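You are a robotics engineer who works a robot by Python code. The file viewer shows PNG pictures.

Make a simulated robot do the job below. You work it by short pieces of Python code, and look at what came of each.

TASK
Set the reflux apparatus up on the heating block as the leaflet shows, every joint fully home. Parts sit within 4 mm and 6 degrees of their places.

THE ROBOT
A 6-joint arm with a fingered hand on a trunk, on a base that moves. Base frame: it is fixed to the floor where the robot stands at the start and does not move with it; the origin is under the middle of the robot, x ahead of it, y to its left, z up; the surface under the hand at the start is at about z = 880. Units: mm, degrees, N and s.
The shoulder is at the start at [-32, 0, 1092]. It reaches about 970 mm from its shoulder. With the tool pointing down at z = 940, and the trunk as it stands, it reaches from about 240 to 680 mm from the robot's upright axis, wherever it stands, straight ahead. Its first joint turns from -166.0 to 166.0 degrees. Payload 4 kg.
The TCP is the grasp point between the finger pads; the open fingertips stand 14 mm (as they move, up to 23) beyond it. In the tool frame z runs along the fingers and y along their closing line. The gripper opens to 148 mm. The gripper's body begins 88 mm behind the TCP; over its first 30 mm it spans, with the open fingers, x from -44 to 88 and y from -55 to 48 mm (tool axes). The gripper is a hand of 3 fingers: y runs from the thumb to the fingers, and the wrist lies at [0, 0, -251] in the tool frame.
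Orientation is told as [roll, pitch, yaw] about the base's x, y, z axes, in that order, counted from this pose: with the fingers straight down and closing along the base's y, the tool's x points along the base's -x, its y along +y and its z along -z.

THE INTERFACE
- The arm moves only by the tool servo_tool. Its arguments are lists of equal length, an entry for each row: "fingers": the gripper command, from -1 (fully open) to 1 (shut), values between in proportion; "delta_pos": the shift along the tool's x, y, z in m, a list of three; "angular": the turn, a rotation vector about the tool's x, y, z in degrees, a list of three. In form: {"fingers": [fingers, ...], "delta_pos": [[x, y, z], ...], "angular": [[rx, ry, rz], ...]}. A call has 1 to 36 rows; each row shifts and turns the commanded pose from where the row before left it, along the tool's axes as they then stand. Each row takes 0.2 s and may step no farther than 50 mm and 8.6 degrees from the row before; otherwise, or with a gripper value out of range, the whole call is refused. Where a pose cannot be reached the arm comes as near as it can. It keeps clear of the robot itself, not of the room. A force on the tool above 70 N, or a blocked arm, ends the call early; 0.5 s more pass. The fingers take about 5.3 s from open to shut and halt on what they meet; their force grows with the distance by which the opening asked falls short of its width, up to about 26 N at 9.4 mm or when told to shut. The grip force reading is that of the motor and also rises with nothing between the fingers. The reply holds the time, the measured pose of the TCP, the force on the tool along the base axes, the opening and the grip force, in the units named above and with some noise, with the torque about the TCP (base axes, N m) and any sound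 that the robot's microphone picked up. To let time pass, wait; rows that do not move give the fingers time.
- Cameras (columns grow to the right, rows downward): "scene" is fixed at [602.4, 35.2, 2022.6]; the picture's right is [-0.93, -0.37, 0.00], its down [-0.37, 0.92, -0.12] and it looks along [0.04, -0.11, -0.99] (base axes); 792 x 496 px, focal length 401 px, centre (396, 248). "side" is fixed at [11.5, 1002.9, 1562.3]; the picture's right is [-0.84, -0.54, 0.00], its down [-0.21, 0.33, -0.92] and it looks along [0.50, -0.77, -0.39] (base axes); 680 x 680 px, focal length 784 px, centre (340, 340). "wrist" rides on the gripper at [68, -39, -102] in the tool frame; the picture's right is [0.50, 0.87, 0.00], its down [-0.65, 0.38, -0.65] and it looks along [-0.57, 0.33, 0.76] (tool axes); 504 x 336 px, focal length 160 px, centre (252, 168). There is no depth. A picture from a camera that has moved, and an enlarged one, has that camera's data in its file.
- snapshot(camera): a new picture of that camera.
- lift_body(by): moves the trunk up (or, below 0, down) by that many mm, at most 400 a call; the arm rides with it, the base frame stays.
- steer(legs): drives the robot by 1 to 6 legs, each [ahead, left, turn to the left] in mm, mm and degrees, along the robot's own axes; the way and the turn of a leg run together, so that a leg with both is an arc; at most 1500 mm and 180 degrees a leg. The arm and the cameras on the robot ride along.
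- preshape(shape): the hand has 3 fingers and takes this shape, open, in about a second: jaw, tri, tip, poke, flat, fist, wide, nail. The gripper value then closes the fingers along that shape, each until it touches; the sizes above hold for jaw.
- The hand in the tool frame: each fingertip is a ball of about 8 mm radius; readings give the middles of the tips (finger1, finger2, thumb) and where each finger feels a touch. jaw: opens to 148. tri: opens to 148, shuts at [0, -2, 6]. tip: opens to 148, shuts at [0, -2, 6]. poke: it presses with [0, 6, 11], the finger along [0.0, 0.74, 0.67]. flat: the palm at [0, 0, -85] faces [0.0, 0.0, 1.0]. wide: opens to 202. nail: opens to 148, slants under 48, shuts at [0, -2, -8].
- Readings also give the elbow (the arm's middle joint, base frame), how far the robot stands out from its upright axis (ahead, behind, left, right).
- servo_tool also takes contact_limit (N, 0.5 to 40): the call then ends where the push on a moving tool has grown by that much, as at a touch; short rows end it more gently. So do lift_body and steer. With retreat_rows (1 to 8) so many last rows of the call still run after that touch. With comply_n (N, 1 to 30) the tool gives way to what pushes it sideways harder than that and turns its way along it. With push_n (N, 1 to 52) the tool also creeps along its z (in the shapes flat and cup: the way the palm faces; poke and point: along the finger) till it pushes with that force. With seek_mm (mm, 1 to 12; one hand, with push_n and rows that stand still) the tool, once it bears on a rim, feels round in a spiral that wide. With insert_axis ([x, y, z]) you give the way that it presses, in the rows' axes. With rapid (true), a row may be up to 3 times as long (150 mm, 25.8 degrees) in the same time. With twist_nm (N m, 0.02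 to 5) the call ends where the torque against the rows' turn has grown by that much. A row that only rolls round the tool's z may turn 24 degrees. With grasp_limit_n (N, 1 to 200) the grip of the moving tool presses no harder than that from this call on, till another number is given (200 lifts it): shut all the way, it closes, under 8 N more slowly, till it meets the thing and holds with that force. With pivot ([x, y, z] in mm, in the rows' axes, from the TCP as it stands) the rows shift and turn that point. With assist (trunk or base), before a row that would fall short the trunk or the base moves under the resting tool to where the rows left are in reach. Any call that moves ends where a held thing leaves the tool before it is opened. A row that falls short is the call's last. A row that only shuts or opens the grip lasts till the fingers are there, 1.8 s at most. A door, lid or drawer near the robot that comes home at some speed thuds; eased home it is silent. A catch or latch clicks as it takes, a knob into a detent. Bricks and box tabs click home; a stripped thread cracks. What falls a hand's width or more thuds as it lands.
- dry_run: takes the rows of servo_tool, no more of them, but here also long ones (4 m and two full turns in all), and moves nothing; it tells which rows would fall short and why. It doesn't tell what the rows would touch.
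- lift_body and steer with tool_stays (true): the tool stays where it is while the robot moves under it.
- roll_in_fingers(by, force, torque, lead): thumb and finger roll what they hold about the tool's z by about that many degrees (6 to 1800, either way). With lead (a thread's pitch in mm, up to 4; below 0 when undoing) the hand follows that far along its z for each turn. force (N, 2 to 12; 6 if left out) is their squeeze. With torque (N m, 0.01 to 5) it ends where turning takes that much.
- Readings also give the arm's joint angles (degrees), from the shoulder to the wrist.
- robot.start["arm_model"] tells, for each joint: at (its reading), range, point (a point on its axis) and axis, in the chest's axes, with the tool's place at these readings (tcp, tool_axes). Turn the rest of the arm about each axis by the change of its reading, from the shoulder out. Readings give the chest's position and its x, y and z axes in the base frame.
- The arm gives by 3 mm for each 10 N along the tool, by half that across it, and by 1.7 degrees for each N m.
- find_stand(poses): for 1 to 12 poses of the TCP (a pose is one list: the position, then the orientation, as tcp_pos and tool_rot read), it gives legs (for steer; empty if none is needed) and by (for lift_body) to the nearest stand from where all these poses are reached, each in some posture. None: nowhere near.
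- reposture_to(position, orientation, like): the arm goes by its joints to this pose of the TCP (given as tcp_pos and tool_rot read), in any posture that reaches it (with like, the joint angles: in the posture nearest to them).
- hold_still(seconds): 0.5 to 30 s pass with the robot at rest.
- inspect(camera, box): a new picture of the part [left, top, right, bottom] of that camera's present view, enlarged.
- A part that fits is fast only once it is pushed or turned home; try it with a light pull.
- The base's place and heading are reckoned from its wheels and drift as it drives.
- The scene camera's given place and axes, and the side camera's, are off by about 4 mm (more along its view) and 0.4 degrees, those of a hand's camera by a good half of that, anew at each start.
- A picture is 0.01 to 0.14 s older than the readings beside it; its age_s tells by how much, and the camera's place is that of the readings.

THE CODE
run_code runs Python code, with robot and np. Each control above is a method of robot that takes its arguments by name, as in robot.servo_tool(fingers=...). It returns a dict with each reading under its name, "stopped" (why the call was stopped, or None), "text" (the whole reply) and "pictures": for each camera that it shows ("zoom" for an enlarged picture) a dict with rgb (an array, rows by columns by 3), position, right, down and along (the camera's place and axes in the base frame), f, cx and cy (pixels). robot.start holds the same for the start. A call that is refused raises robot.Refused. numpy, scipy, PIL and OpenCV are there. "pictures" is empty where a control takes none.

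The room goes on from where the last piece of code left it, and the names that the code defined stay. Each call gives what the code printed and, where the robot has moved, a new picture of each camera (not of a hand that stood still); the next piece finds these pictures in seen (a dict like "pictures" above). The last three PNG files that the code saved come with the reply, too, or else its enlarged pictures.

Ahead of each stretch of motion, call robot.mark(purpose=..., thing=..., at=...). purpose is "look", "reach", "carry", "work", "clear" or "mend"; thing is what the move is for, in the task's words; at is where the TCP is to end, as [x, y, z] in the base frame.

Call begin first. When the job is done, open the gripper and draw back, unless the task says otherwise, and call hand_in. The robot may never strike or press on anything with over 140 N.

Request:
begin()

```text
The code runs in /workdir/runs/start0.
time_s: 0.0
tcp_pos: [447.4, -29.1, 1154.8]
tool_rot: [0.0, 0.1, 0.1]
ft_force: [0.4, -0.3, 0.0]
wrist_torque: [0.03, 0.0, 0.03]
grip_width: 147.8
finger_force: 0.0
shape: jaw
fingertips: [[71.1, 41.0, 6.3], [-71.7, 40.6, 6.1], [0.0, -82.1, 5.5]]
joint angles: [4.0, 5.9, 0.0, 87.8, 0.7, 77.2, -94.1]
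elbow: [99.9, -5.3, 1443.9]
trunk travel left (down, up): [-244.0, 72.0]
robot x, y, heading: [-2.3, 1.1, -0.1]
stands out: [529.0, 295.0, 351.0, 260.0]
chest position: [-61.3, -0.1, 1098.0]
chest axes: [[0.9875, 0.0, -0.1579], [0.0, 1.0, 0.0], [0.1579, 0.0, 0.9875]]
at 0 s; pictures: scene, wrist, side
```

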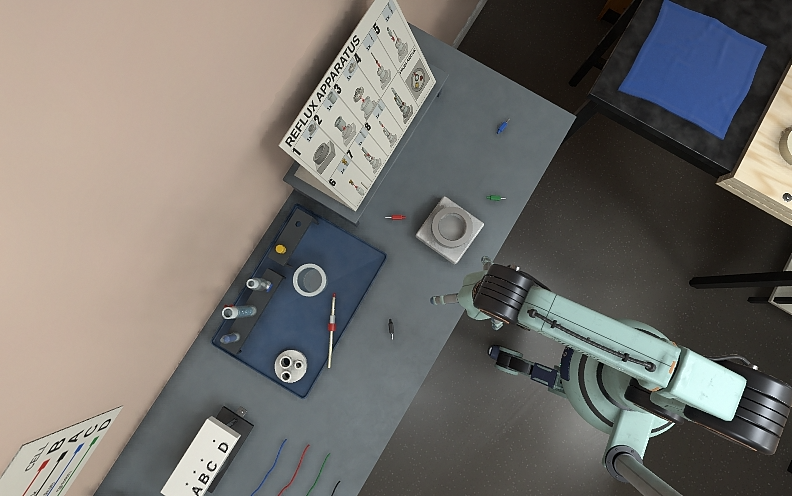

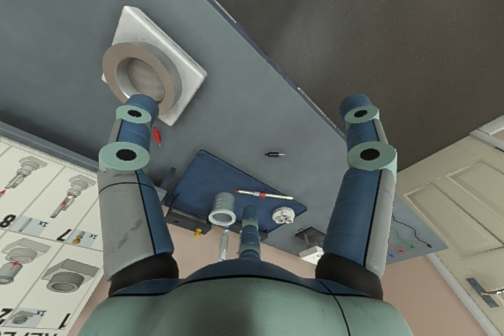

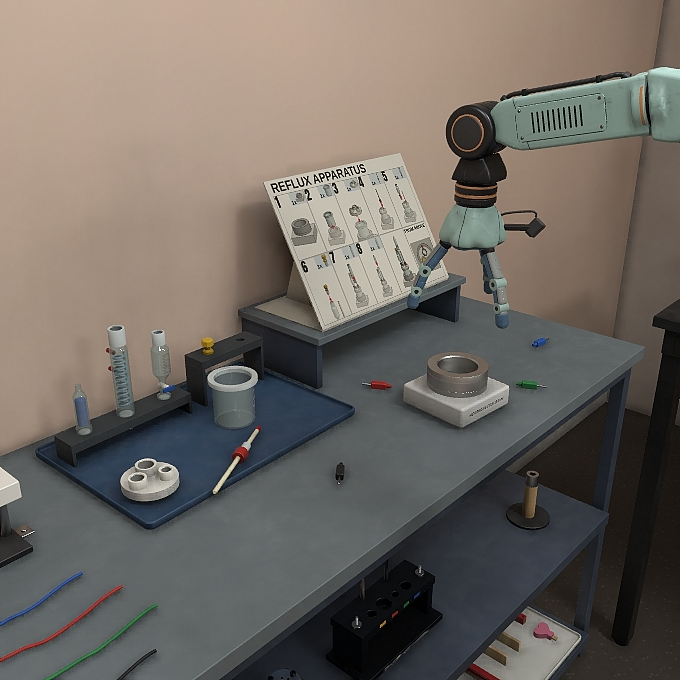

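```python
from PIL import Image
import os
print(os.getcwd())
def save(p,name,rot=0,scale=1):
    im=Image.fromarray(np.asarray(p['rgb']).astype('uint8'))
    if rot: im=im.rotate(rot,expand=True,resample=Image.BICUBIC)
    if scale!=1: im=im.resize((int(im.width*scale),int(im.height*scale)),Image.BICUBIC)
    im.save(name)
def zoom(cam,box,name=None,rot=0,scale=1):
    r=robot.inspect(camera=cam,box=box)
    p=r['pictures']['zoom']
    if name: save(p,name,rot,scale)
    return p
a=zoom('scene',[270,0,450,220],'a.png',rot=-58)
b=zoom('side',[255,145,455,345],'b.png')
print({k:(v if k!='rgb' else v.shape) for k,v in a.items()})
print({k:(v if k!='rgb' else v.shape) for k,v in b.items()})
print({k:v for k,v in robot.start.items() if k!='pictures'})
```

```text
/workdir/runs/start0
{'position': array([ 602.4,   35.2, 2022.6]), 'right': array([-0.9282, -0.3721,  0.    ]), 'down': array([-0.3695,  0.9217, -0.1176]), 'along': array([ 0.0437, -0.1091, -0.9931]), 'f': 903.4, 'cx': 477.2, 'cy': 559.1, 'age_s': 0.053, 'rgb': (496, 792, 3)}
{'position': array([  11.5, 1002.9, 1562.3]), 'right': array([-0.8393, -0.5437,  0.    ]), 'down': array([-0.2141,  0.3306, -0.9192]), 'along': array([ 0.4997, -0.7715, -0.3939]), 'f': 2664.8, 'cx': 289.0, 'cy': 663.0, 'age_s': 0.035, 'rgb': (680, 680, 3)}
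{'stopped': None, 'text': 'time_s: 0.0\ntcp_pos: [447.4, -29.1, 1154.8]\ntool_rot: [0.0, 0.1, 0.1]\nft_force: [0.4, -0.3, 0.0]\nwrist_torque: [0.03, 0.0, 0.03]\ngrip_width: 147.8\nfinger_force: 0.0\nshape: jaw\nfingertips: [[71.1, 41.0, 6.3], [-71.7, 40.6, 6.1], [0.0, -82.1, 5.5]]\njoint angles: [4.0, 5.9, 0.0, 87.8, 0.7, 77.2, -94.1]\nelbow: [99.9, -5.3, 1443.9]\ntrunk travel left (down, up): [-244.0, 72.0]\nrobot x, y, heading: [-2.3, 1.1, -0.1]\nstands out: [529.0, 295.0, 351.0, 260.0]\nchest position: [-61.3, -0.1, 1098.0]\nchest axes: [[0.9875, 0.0, -0.1579], [0.0, 1.0, 0.0], [0.1579, 0.0, 0.9875]]', 'time_s': 0.0, 'tcp_pos': [447.4, -29.1, 1154.8], 'tool_rot': [0.0, 0.1, 0.1], 'ft_force': [0.4, -0.3, 0.0], 'wrist_torque': [0.03, 0.0, 0.03], 'grip_width': 147.8, 'finger_force': 0.0, 'shape': 'jaw', 'fingertips': [[71.1, 41.0, 6.3], [-71.7, 40.6, 6.1], [0.0, -82.1, 5.5]], 'joint angles': [4.0, 5.9, 0.0, 87.8, 0.7, 77.2, -94.1], 'elbow': [99.9, -5.3, 1443.9], 'trunk travel left (down, up)': [-244.0, 72.0], 'robot x, y, heading': [-2.3, 1.1, -0.1], 'stands out': [529.0, 295.0, 351.0, 260.0], 'chest position': [-61.3, -0.1, 1098.0], 'chest axes': [[0.9875, 0.0, -0.1579], [0.0, 1.0, 0.0], [0.1579, 0.0, 0.9875]], 'arm_model': {'at': [4.0, 5.9, 0.0, 87.8, 0.65, 77.21, -94.1], 'range': [[-164.0, 164.0], [-84.0, 118.0], [0.0, 0.0], [2.0, 147.0], [-164.0, 164.0], [-115.0, 115.0], [-172.0, 172.0]], 'point': [[30.0, 0.0, -167.5], [30.0, 0.0, 0.0], [41.5, -0.8, 111.7], [106.1, -5.3, 368.5], [218.7, -13.2, 399.3], [452.6, -29.5, 384.1], [463.7, -29.5, 315.0]], 'axis': [[0.0, 0.0, -1.0], [0.0698, 0.9976, 0.0], [0.0, 0.0, 0.0], [0.0698, 0.9976, 0.0], [0.9955, -0.0696, -0.0646], [0.0705, 0.9974, 0.0113], [0.1584, 0.0, -0.9874]], 'slides': [False, False, False, False, False, False, False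], 'tcp': [492.3, -29.5, 136.6], 'tool_axes': [[-0.9874, 0.0, -0.1584], [-0.0001, 1.0, 0.0], [0.1584, 0.0, -0.9874]]}}
at 0 s; pictures: a.png, b.png
```

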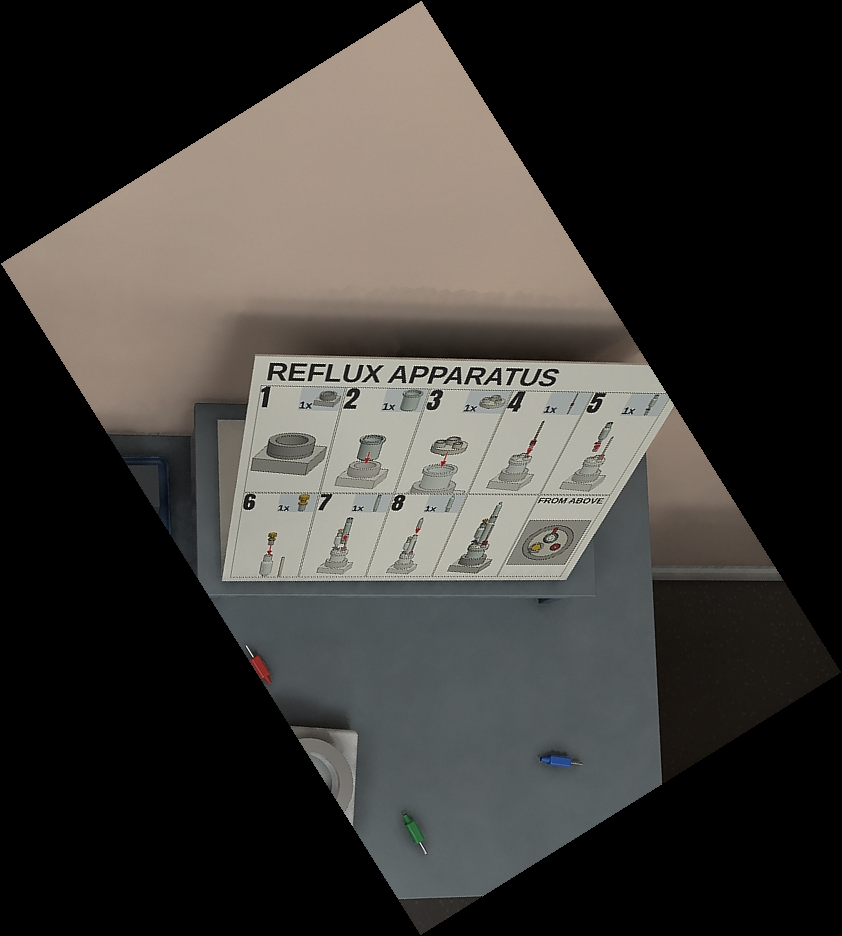

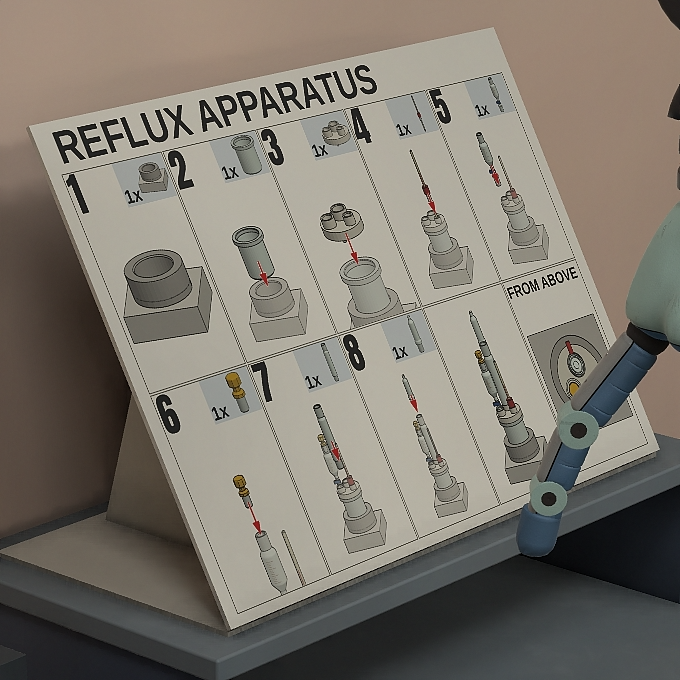

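```python
a=zoom('scene',[385,45,451,111],'a.png',rot=-58,scale=1.5)
b=zoom('side',[365,165,445,245],'b.png',scale=1.3)
c=zoom('side',[340,230,430,320],'c.png',scale=1.3)
```

```text
at 0 s; pictures: a.png, b.png, c.png
```

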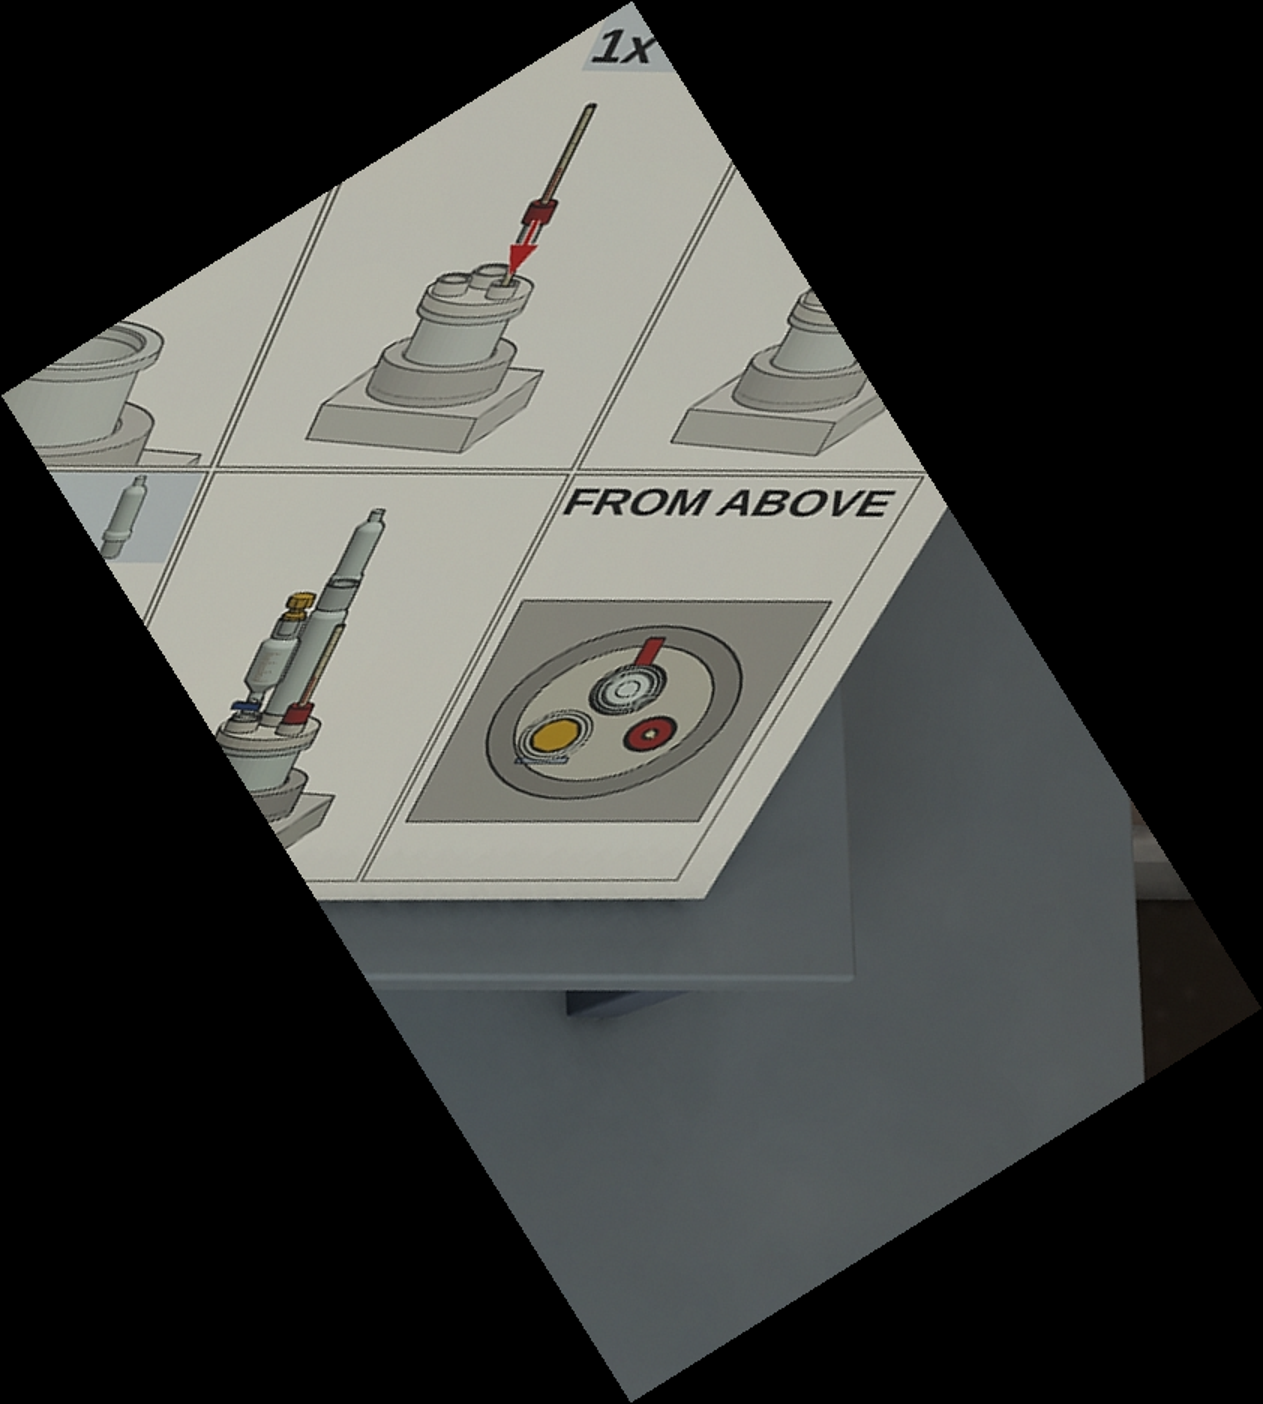

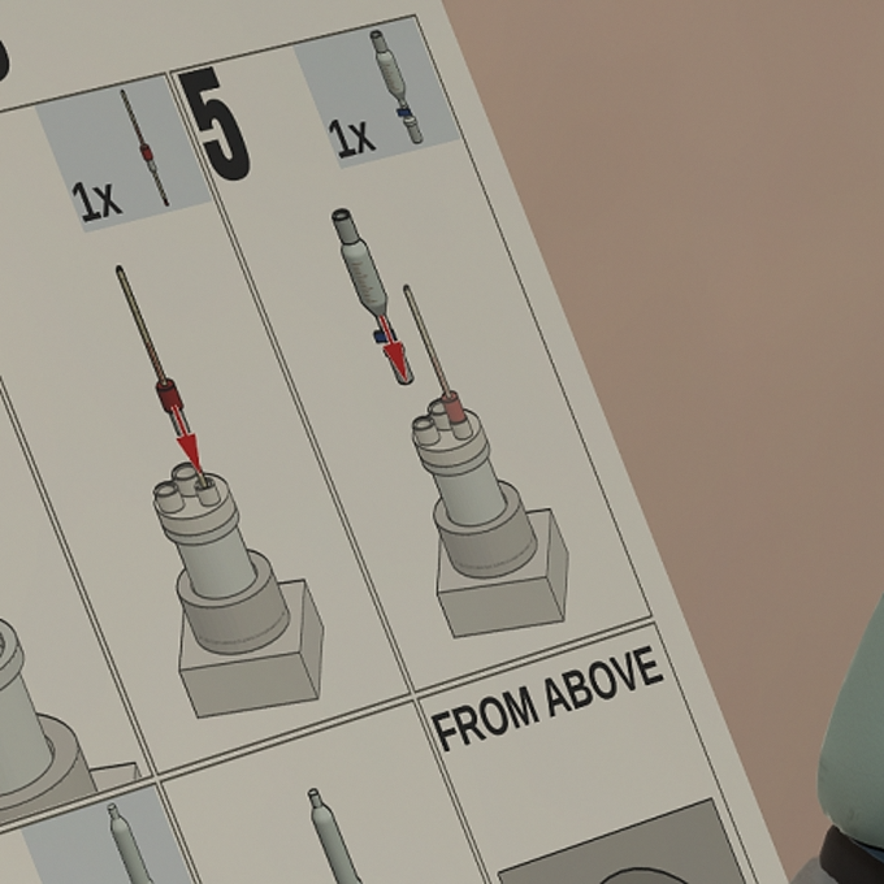

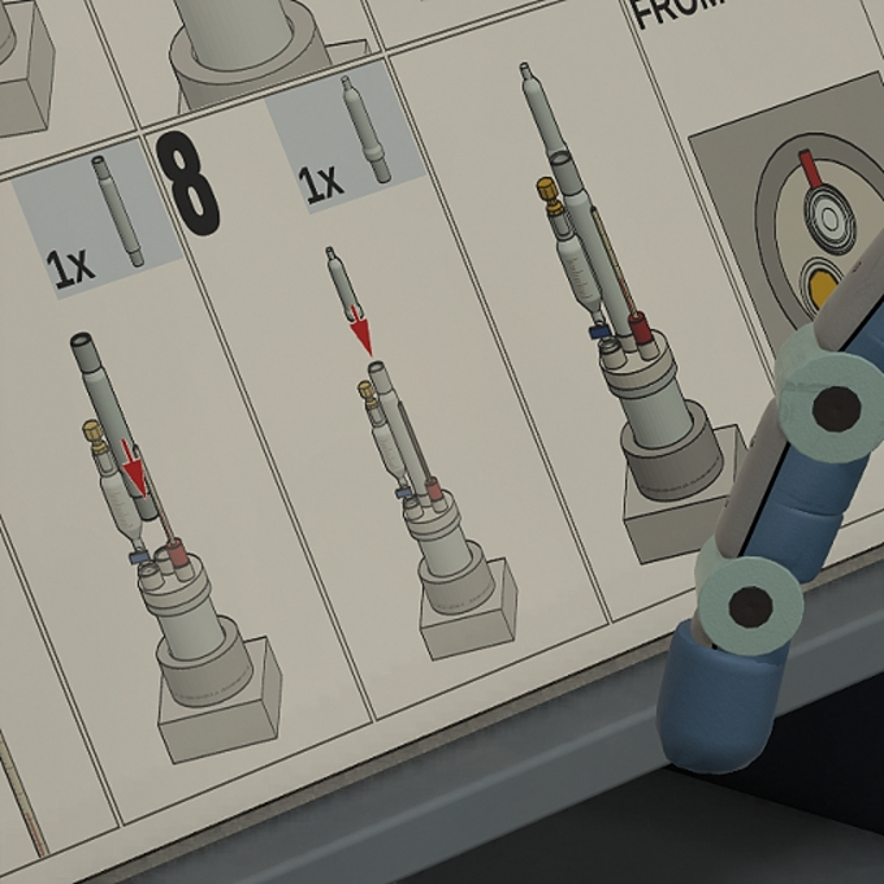

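```python
a=zoom('scene',[200,195,400,405],'a.png',scale=1.5)
b=zoom('side',[45,315,205,475],'b.png',scale=1.3)
c=zoom('side',[110,350,280,520],'c.png',scale=1.3)
```

```text
at 0 s; pictures: a.png, b.png, c.png
```

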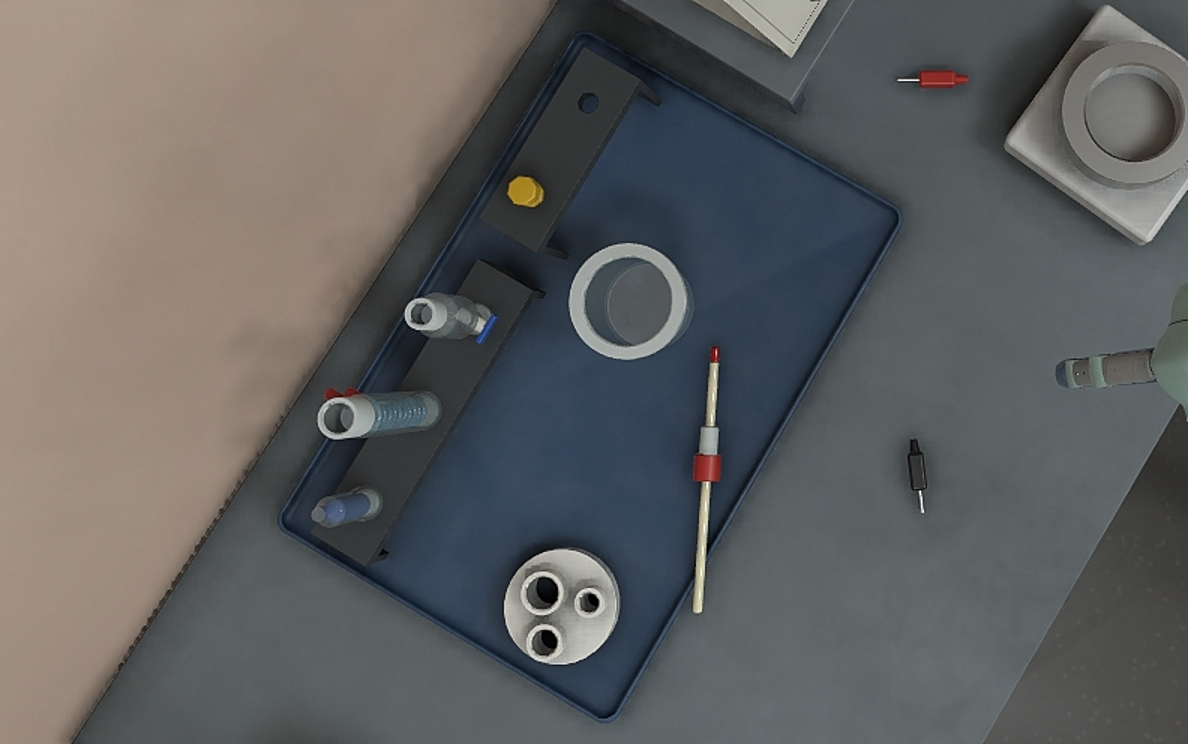

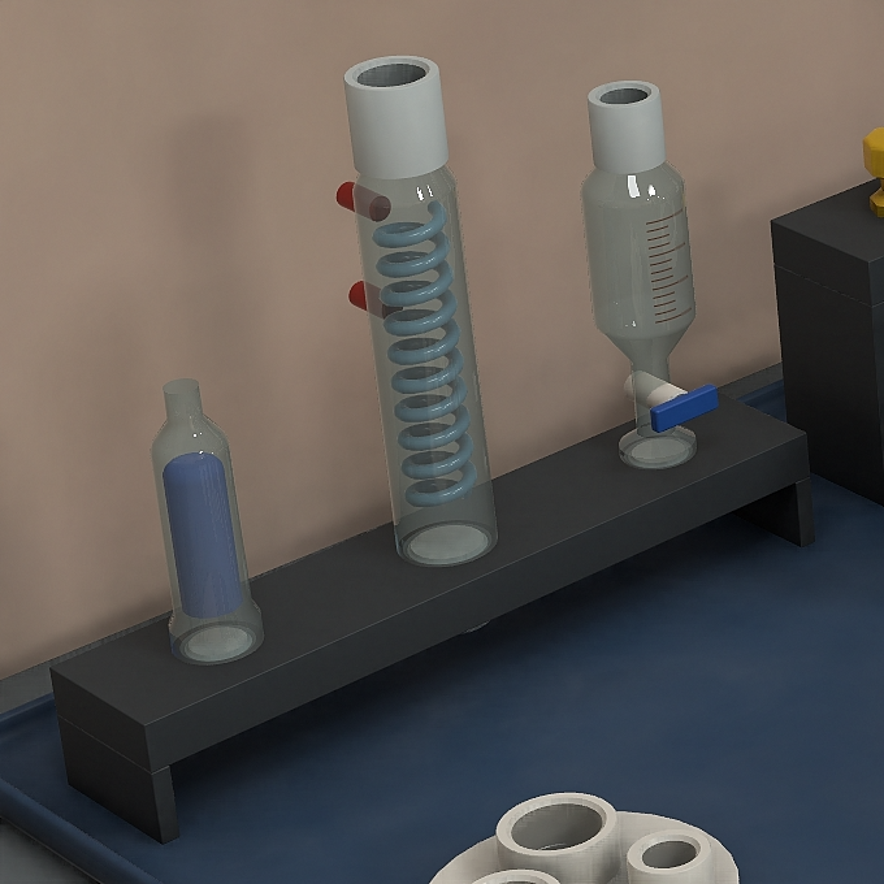

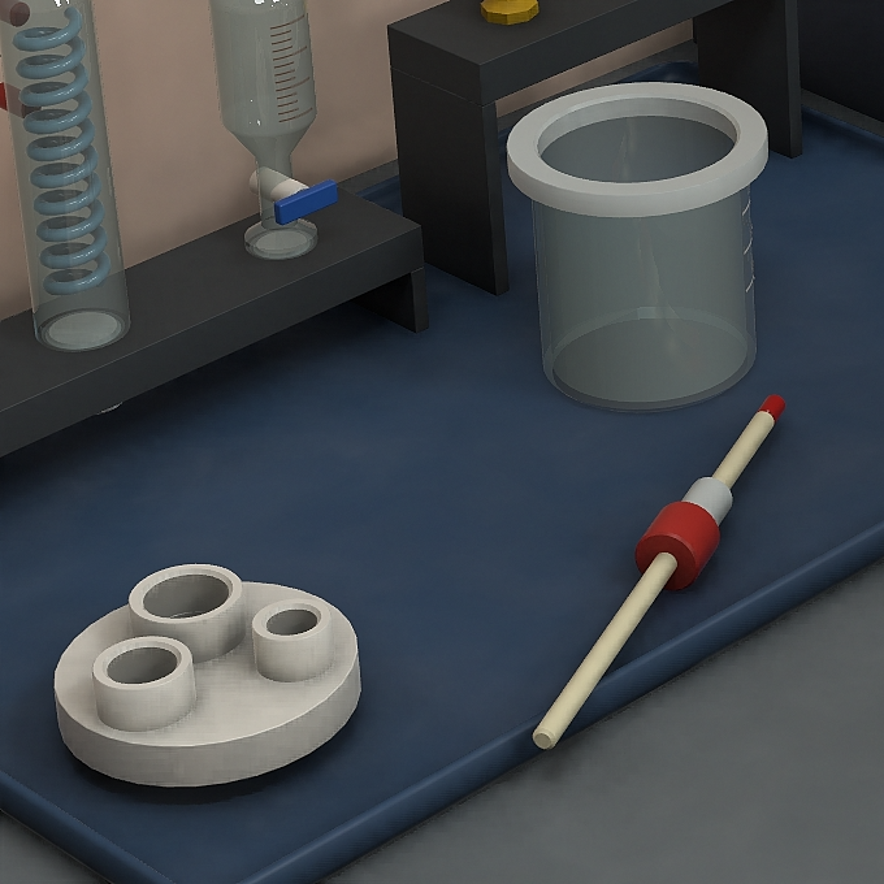

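```python
Z={}
Z['blk_sc']=zoom('scene',[384,189,516,272],'a.png',scale=1.5)
Z['blk_sd']=zoom('side',[398,330,514,446],'b.png',scale=1.5)
Z['stp_sd']=zoom('side',[170,315,284,429],'c.png',scale=1.5)
for k,p in Z.items(): print(k,p['f'],p['cx'],p['cy'])
```

```text
blk_sc 2394.5 73.3 352.6
blk_sd 4594.5 -340.0 58.6
stp_sd 4675.1 1014.0 149.1
at 0 s; pictures: a.png, b.png, c.png
```

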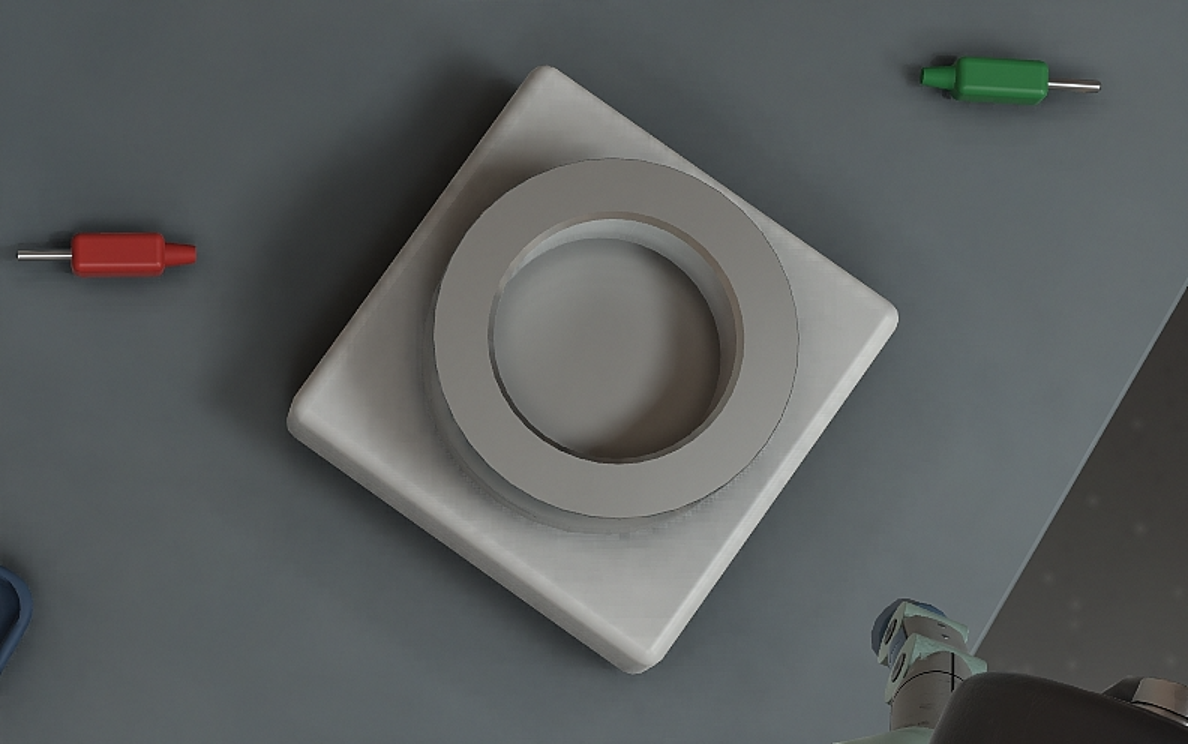

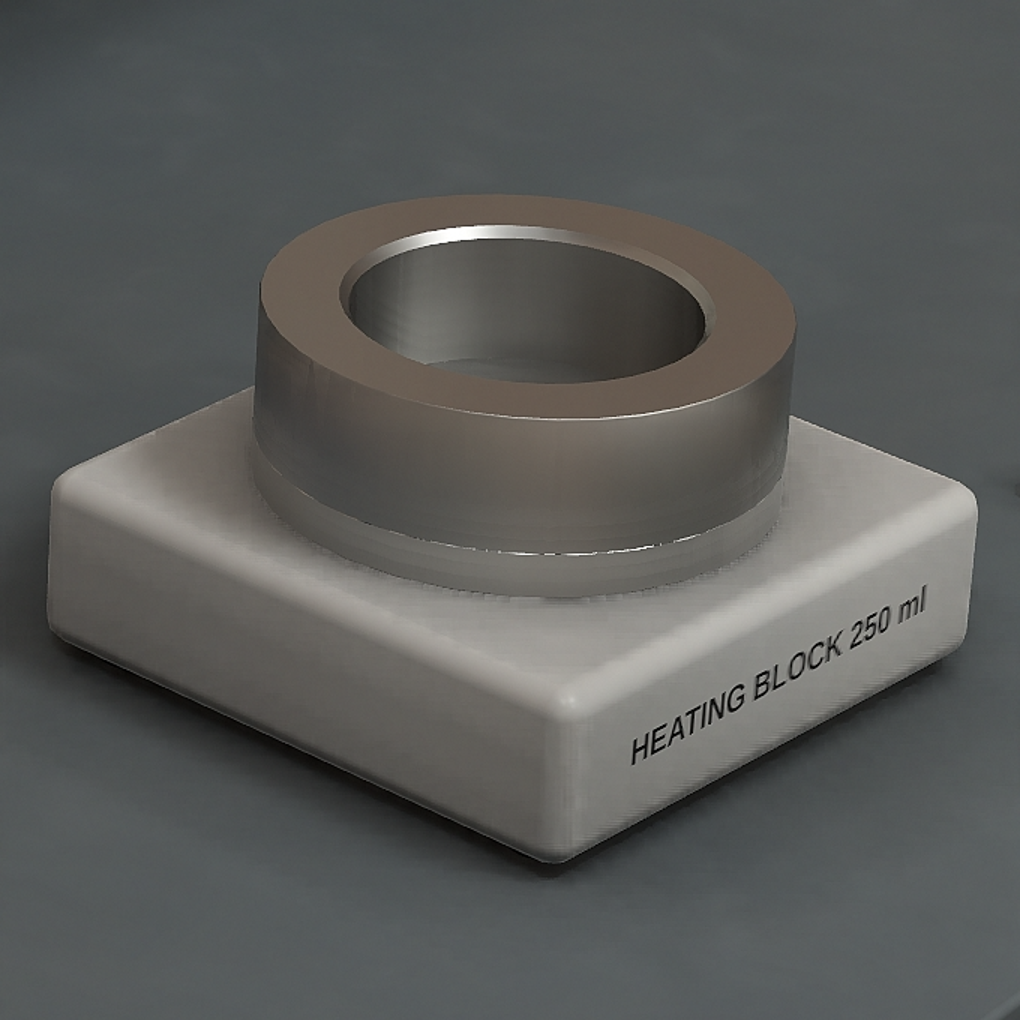

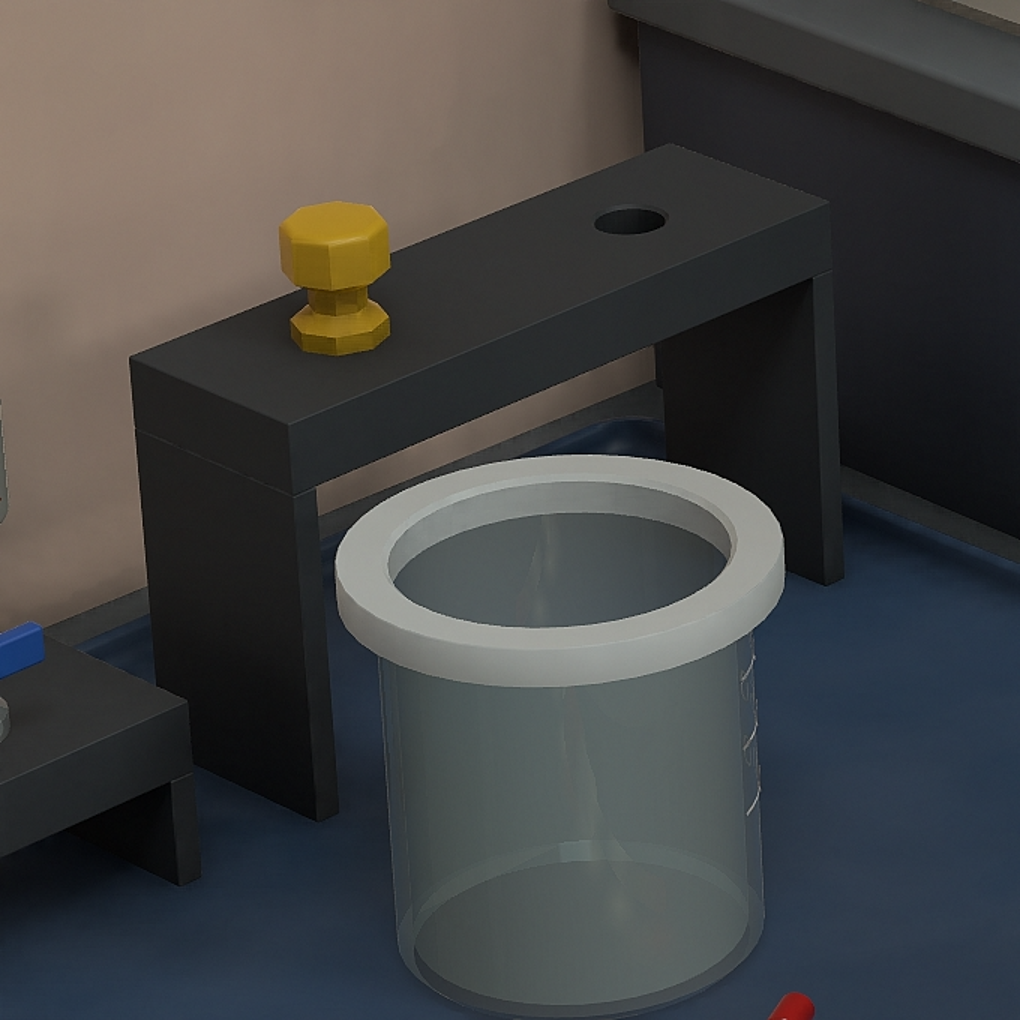

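```python
Z['ves_sc']=zoom('scene',[240,216,372,299],'a.png',scale=1.5)
Z['rack_sc']=zoom('scene',[190,270,322,353],'b.png',scale=1.5)
Z['lid_sc']=zoom('scene',[250,288,382,390],'c.png',scale=1.5)
for k,p in Z.items(): print(k,p['f'],p['cx'],p['cy'])
```

```text
blk_sc 2394.5 73.3 352.6
blk_sd 4594.5 -340.0 58.6
stp_sd 4675.1 1014.0 149.1
ves_sc 2394.5 933.8 191.2
rack_sc 2394.5 1232.6 -131.5
lid_sc 1948.4 785.0 -194.5
at 0 s; pictures: a.png, b.png, c.png
```

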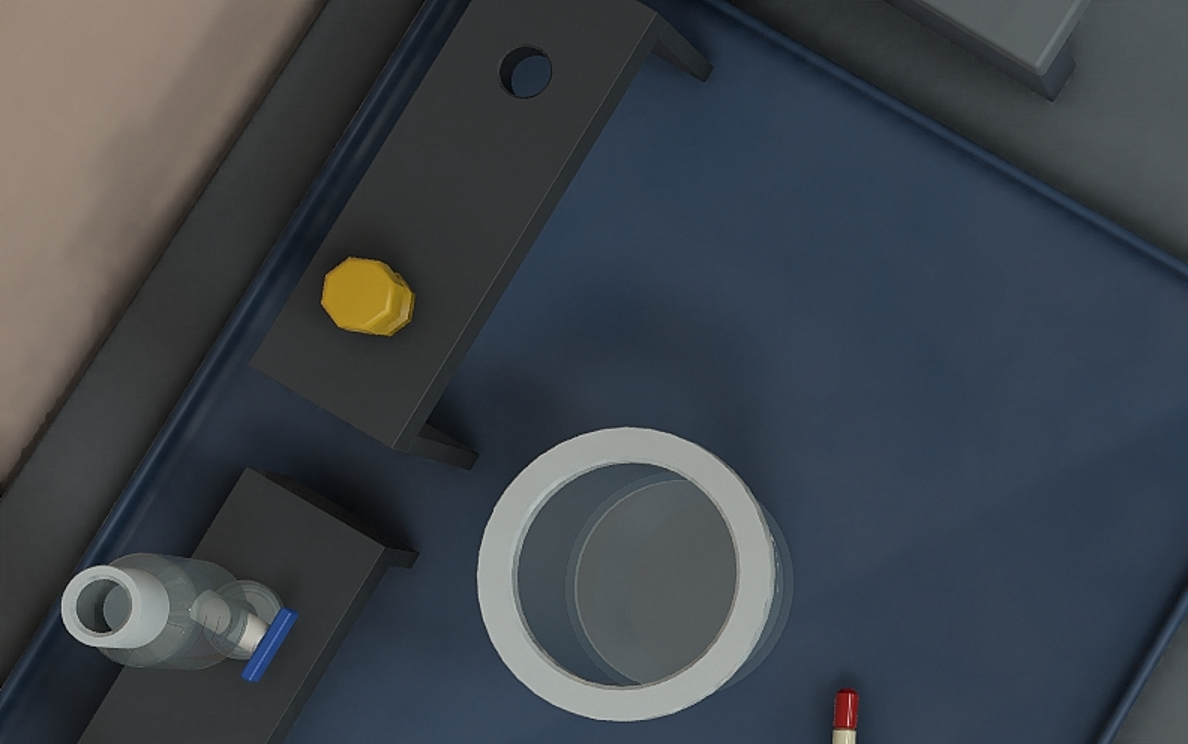

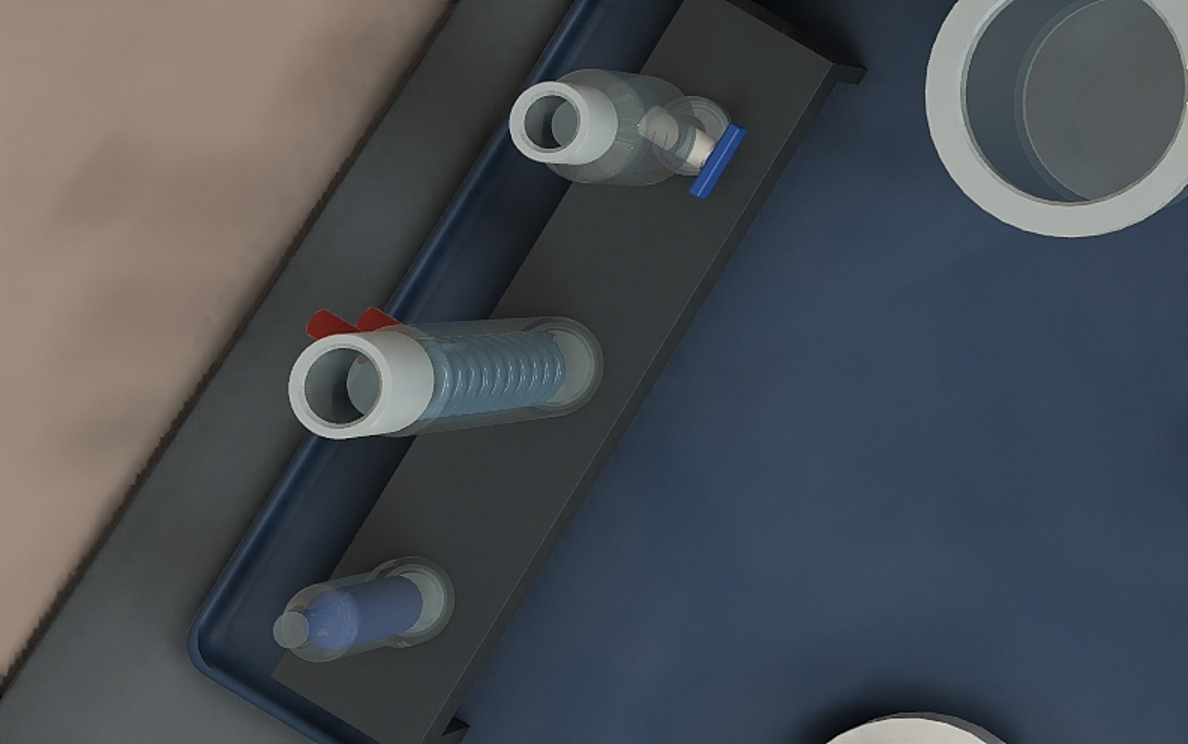

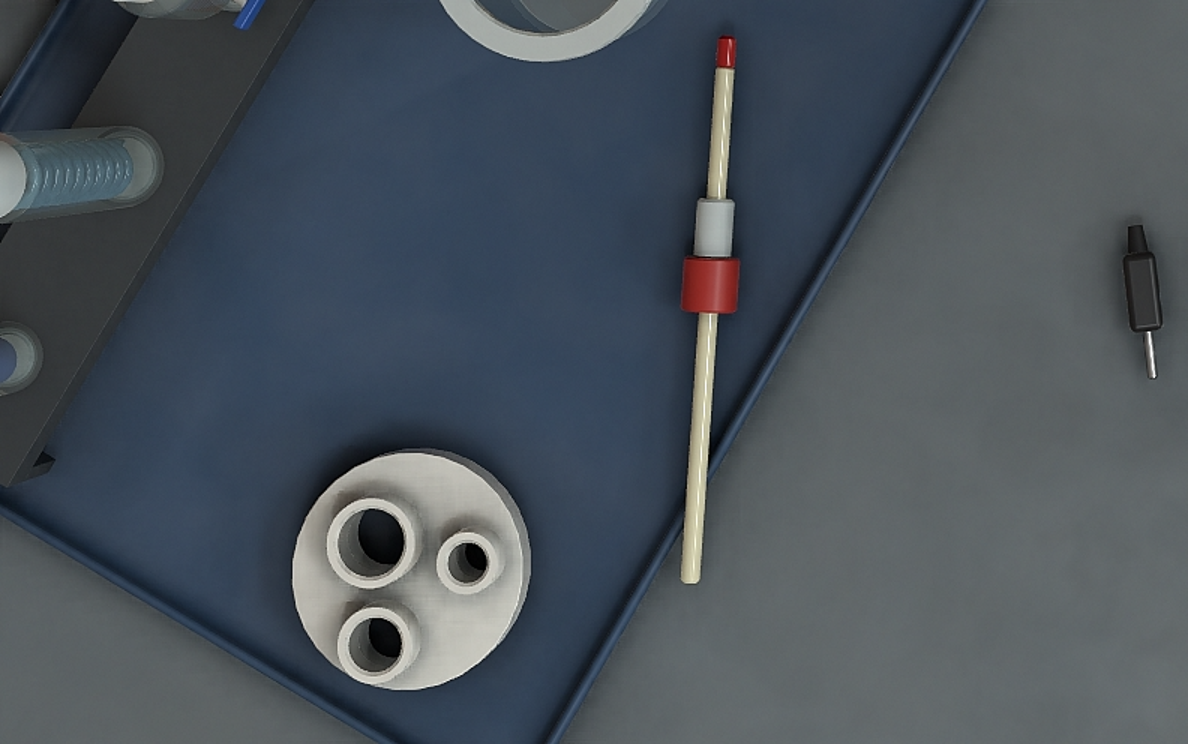

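```python
Z['rack_sd']=zoom('side',[65,320,185,440],'a.png',scale=1.5)
Z['lid_sd']=zoom('side',[95,425,209,539],'b.png',scale=1.5)
Z['th_sd']=zoom('side',[180,400,294,514],'c.png',scale=1.5)
for k,p in Z.items(): print(k,p['f'],p['cx'],p['cy'])
```

```text
blk_sc 2394.5 73.3 352.6
blk_sd 4594.5 -340.0 58.6
stp_sd 4675.1 1014.0 149.1
ves_sc 2394.5 933.8 191.2
rack_sc 2394.5 1232.6 -131.5
lid_sc 1948.4 785.0 -194.5
rack_sd 4441.3 1558.3 113.3
lid_sd 4675.1 1461.4 -507.0
th_sd 4675.1 954.4 -357.9
at 0 s; pictures: a.png, b.png, c.png
```

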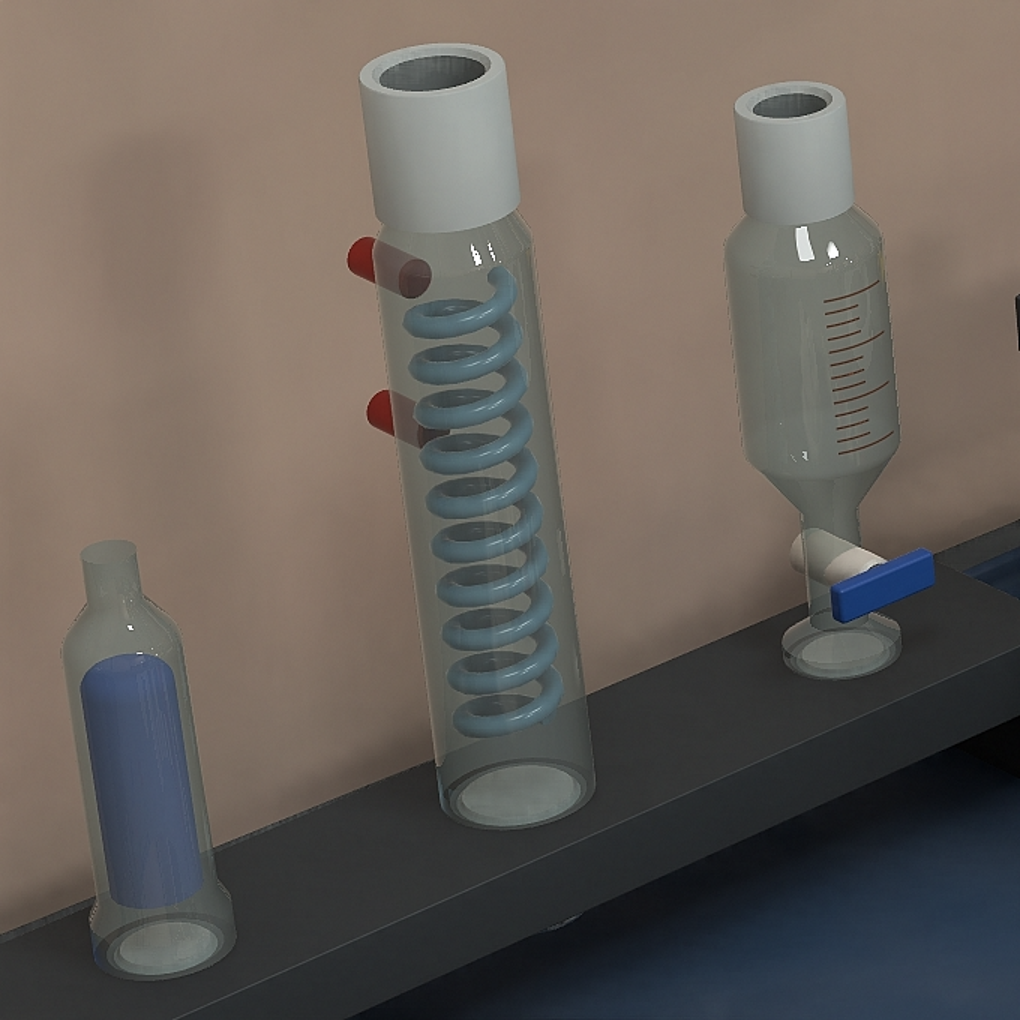

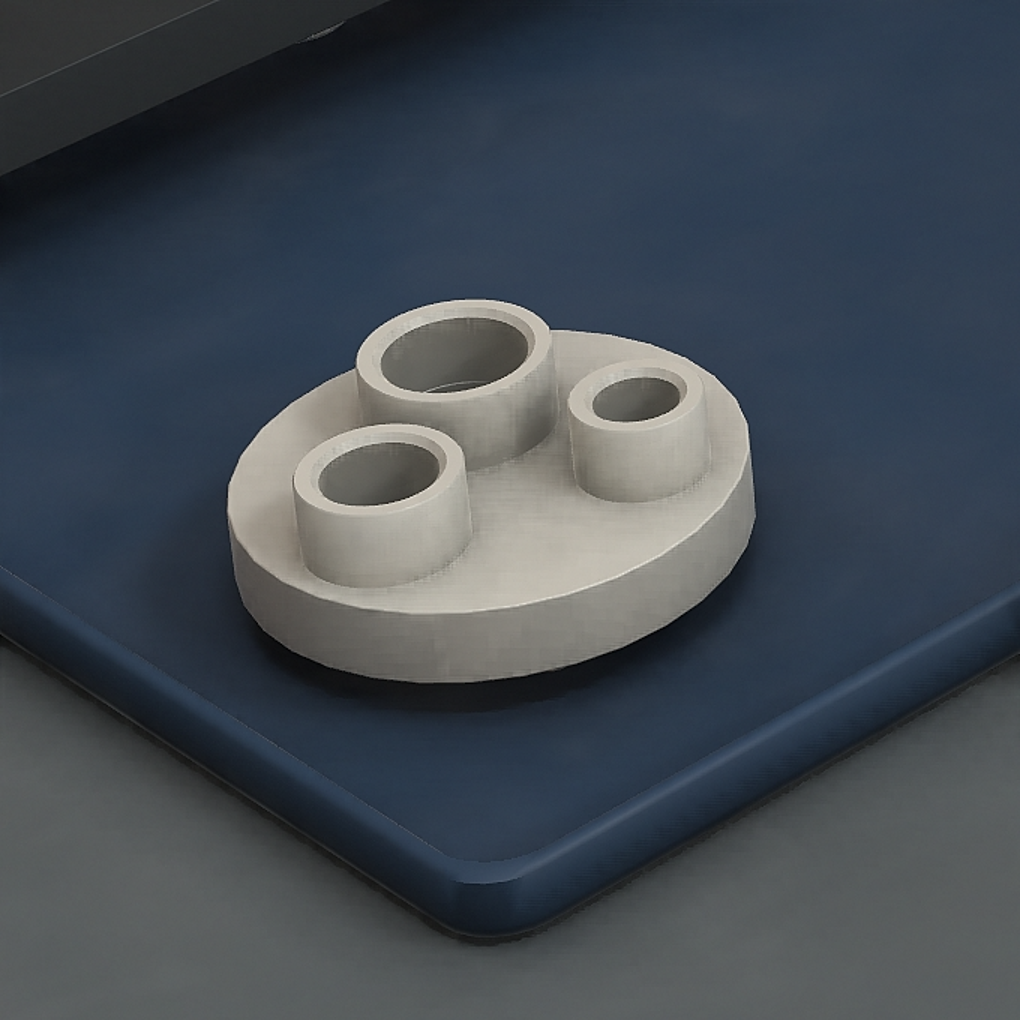

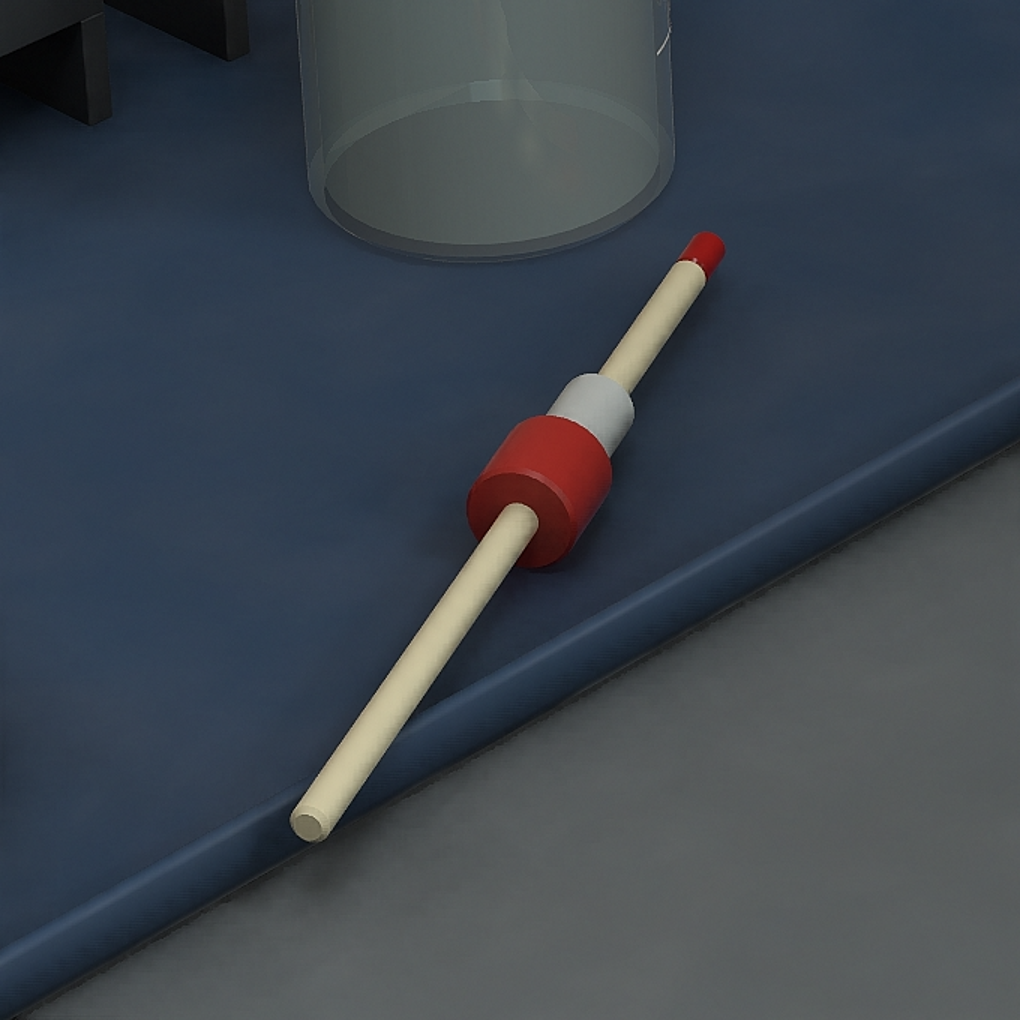

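```python
from scipy.spatial.transform import Rotation as Rot
np.set_printoptions(precision=2,suppress=True,linewidth=160)
def ray(p,uv,s=1.5):
    u,v=uv[0]/s,uv[1]/s
    d=np.array(p['along'])+np.array(p['right'])*(u-p['cx'])/p['f']+np.array(p['down'])*(v-p['cy'])/p['f']
    return np.array(p['position'],float),d/np.linalg.norm(d)
def tri(*rays):
    A=np.zeros((3,3));b=np.zeros(3)
    for o,d in rays:
        M=np.eye(3)-np.outer(d,d);A+=M;b+=M@o
    x=np.linalg.solve(A,b)
    return x,[float(np.linalg.norm(np.cross(x-o,d))) for o,d in rays]
def atz(r,z):
    o,d=r;return o+d*(z-o[2])/d[2]
def proj(p,X,s=1.5):
    X=np.asarray(X,float)-p['position']
    z=X@p['along']
    return np.stack([(X@p['right']/z*p['f']+p['cx'])*s,(X@p['down']/z*p['f']+p['cy'])*s],-1)
pairs={
'blk_top':(('blk_sc',(616.5,338)),('blk_sd',(528,306))),
'ves_top':(('ves_sc',(625.5,574)),('stp_sd',(560,552))),
'stp_top':(('ves_sc',(358,293)),('stp_sd',(334,222))),
'hole':(('ves_sc',(525.5,71)),('stp_sd',(631.5,219))),
'r2_c1':(('ves_sc',(249,363)),('stp_sd',(130,357))),
'r2_c2':(('ves_sc',(393,448)),('stp_sd',(289,424))),
'r2_c3':(('ves_sc',(659,13)),('stp_sd',(829,201))),
'r2_foot':(('ves_sc',(472,469)),('stp_sd',(318,822))),
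'r2_foot2':(('ves_sc',(707,82)),('stp_sd',(826,586))),
'r1_c':(('ves_sc',(386,546)),('stp_sd',(188,701))),
'r1_foot':(('ves_sc',(411,568)),('stp_sd',(181,886))),
'fun_top':(('rack_sc',(551,123)),('rack_sd',(790,102))),
'con_top':(('rack_sc',(341.5,386.5)),('rack_sd',(433,70))),
'dry_top':(('rack_sc',(291,630)),('rack_sd',(108,552))),
'dry_bot':(('rack_sc',(413,599)),('rack_sd',(165,945))),
'con_bot':(('rack_sc',(555,366)),('rack_sd',(518,793))),
'lid_big':(('lid_sc',(371,543.5)),('lid_sd',(455,351))),
'lid_mid':(('lid_sc',(374,646)),('lid_sd',(379,469.5))),
'lid_sml':(('lid_sc',(467,564)),('lid_sd',(636,395.5))),
'lid_c':(('lid_sc',(408,570.5)),('lid_sd',(488,471))),
'th_end':(('lid_sc',(690.5,583.5)),('th_sd',(308,826))),
'th_bulb':(('lid_sc',(727,38)),('th_sd',(709,245))),
'th_coltop':(('lid_sc',(709,313)),('th_sd',(519,520))),
}
P={}
for k,(a,b) in pairs.items():
    P[k],e=tri(ray(Z[a[0]],a[1]),ray(Z[b[0]],b[1]))
    print(k,P[k],np.round(e[0]*2,2))
Z['h0_sc']=zoom('scene',[410,250,542,333],'a.png',scale=1.5)
Z['h0_sd']=zoom('side',[400,220,520,340],'b.png',scale=1.5)
Z['w0']=robot.start['pictures']['wrist']
save(Z['w0'],'c.png',scale=2.5)
```

```text
blk_top [ 530.15 -190.64  963.48] 0.59
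ves_top [827.51  82.53 972.3 ] 0.95
stp_top [ 923.91   36.06 1002.23] 1.12
hole [912.64 -42.65 977.26] 1.41
r2_c1 [953.35  66.88 976.61] 1.36
r2_c2 [904.09  73.96 976.81] 1.2
r2_c3 [883.16 -73.14 977.32] 1.99
r2_foot [904.06  74.14 887.58] 1.55
r2_foot2 [883.95 -67.51 888.06] 2.02
r1_c [908.37 103.94 926.83] 1.07
r1_foot [909.05 109.7  887.66] 0.76
fun_top [ 938.15  139.71 1050.56] 1.11
con_top [ 949.44  218.35 1082.11] 0.69
dry_top [ 960.84  297.77 1010.38] 0.15
dry_bot [960.58 297.78 926.91] 0.79
con_bot [949.45 219.02 927.06] 0.8
lid_big [810.25 310.31 922.77] 0.56
lid_mid [794.37 343.1  922.87] 1.04
lid_sml [774.62 303.87 922.88] 0.65
lid_c [796.5  317.95 907.94] 0.28
th_end [697.92 285.03 899.42] 0.7
th_bulb [764.73  93.69 897.28] 0.24
th_coltop [730.58 191.27 898.41] 0.08
at 0 s; pictures: a.png, b.png, c.png
```

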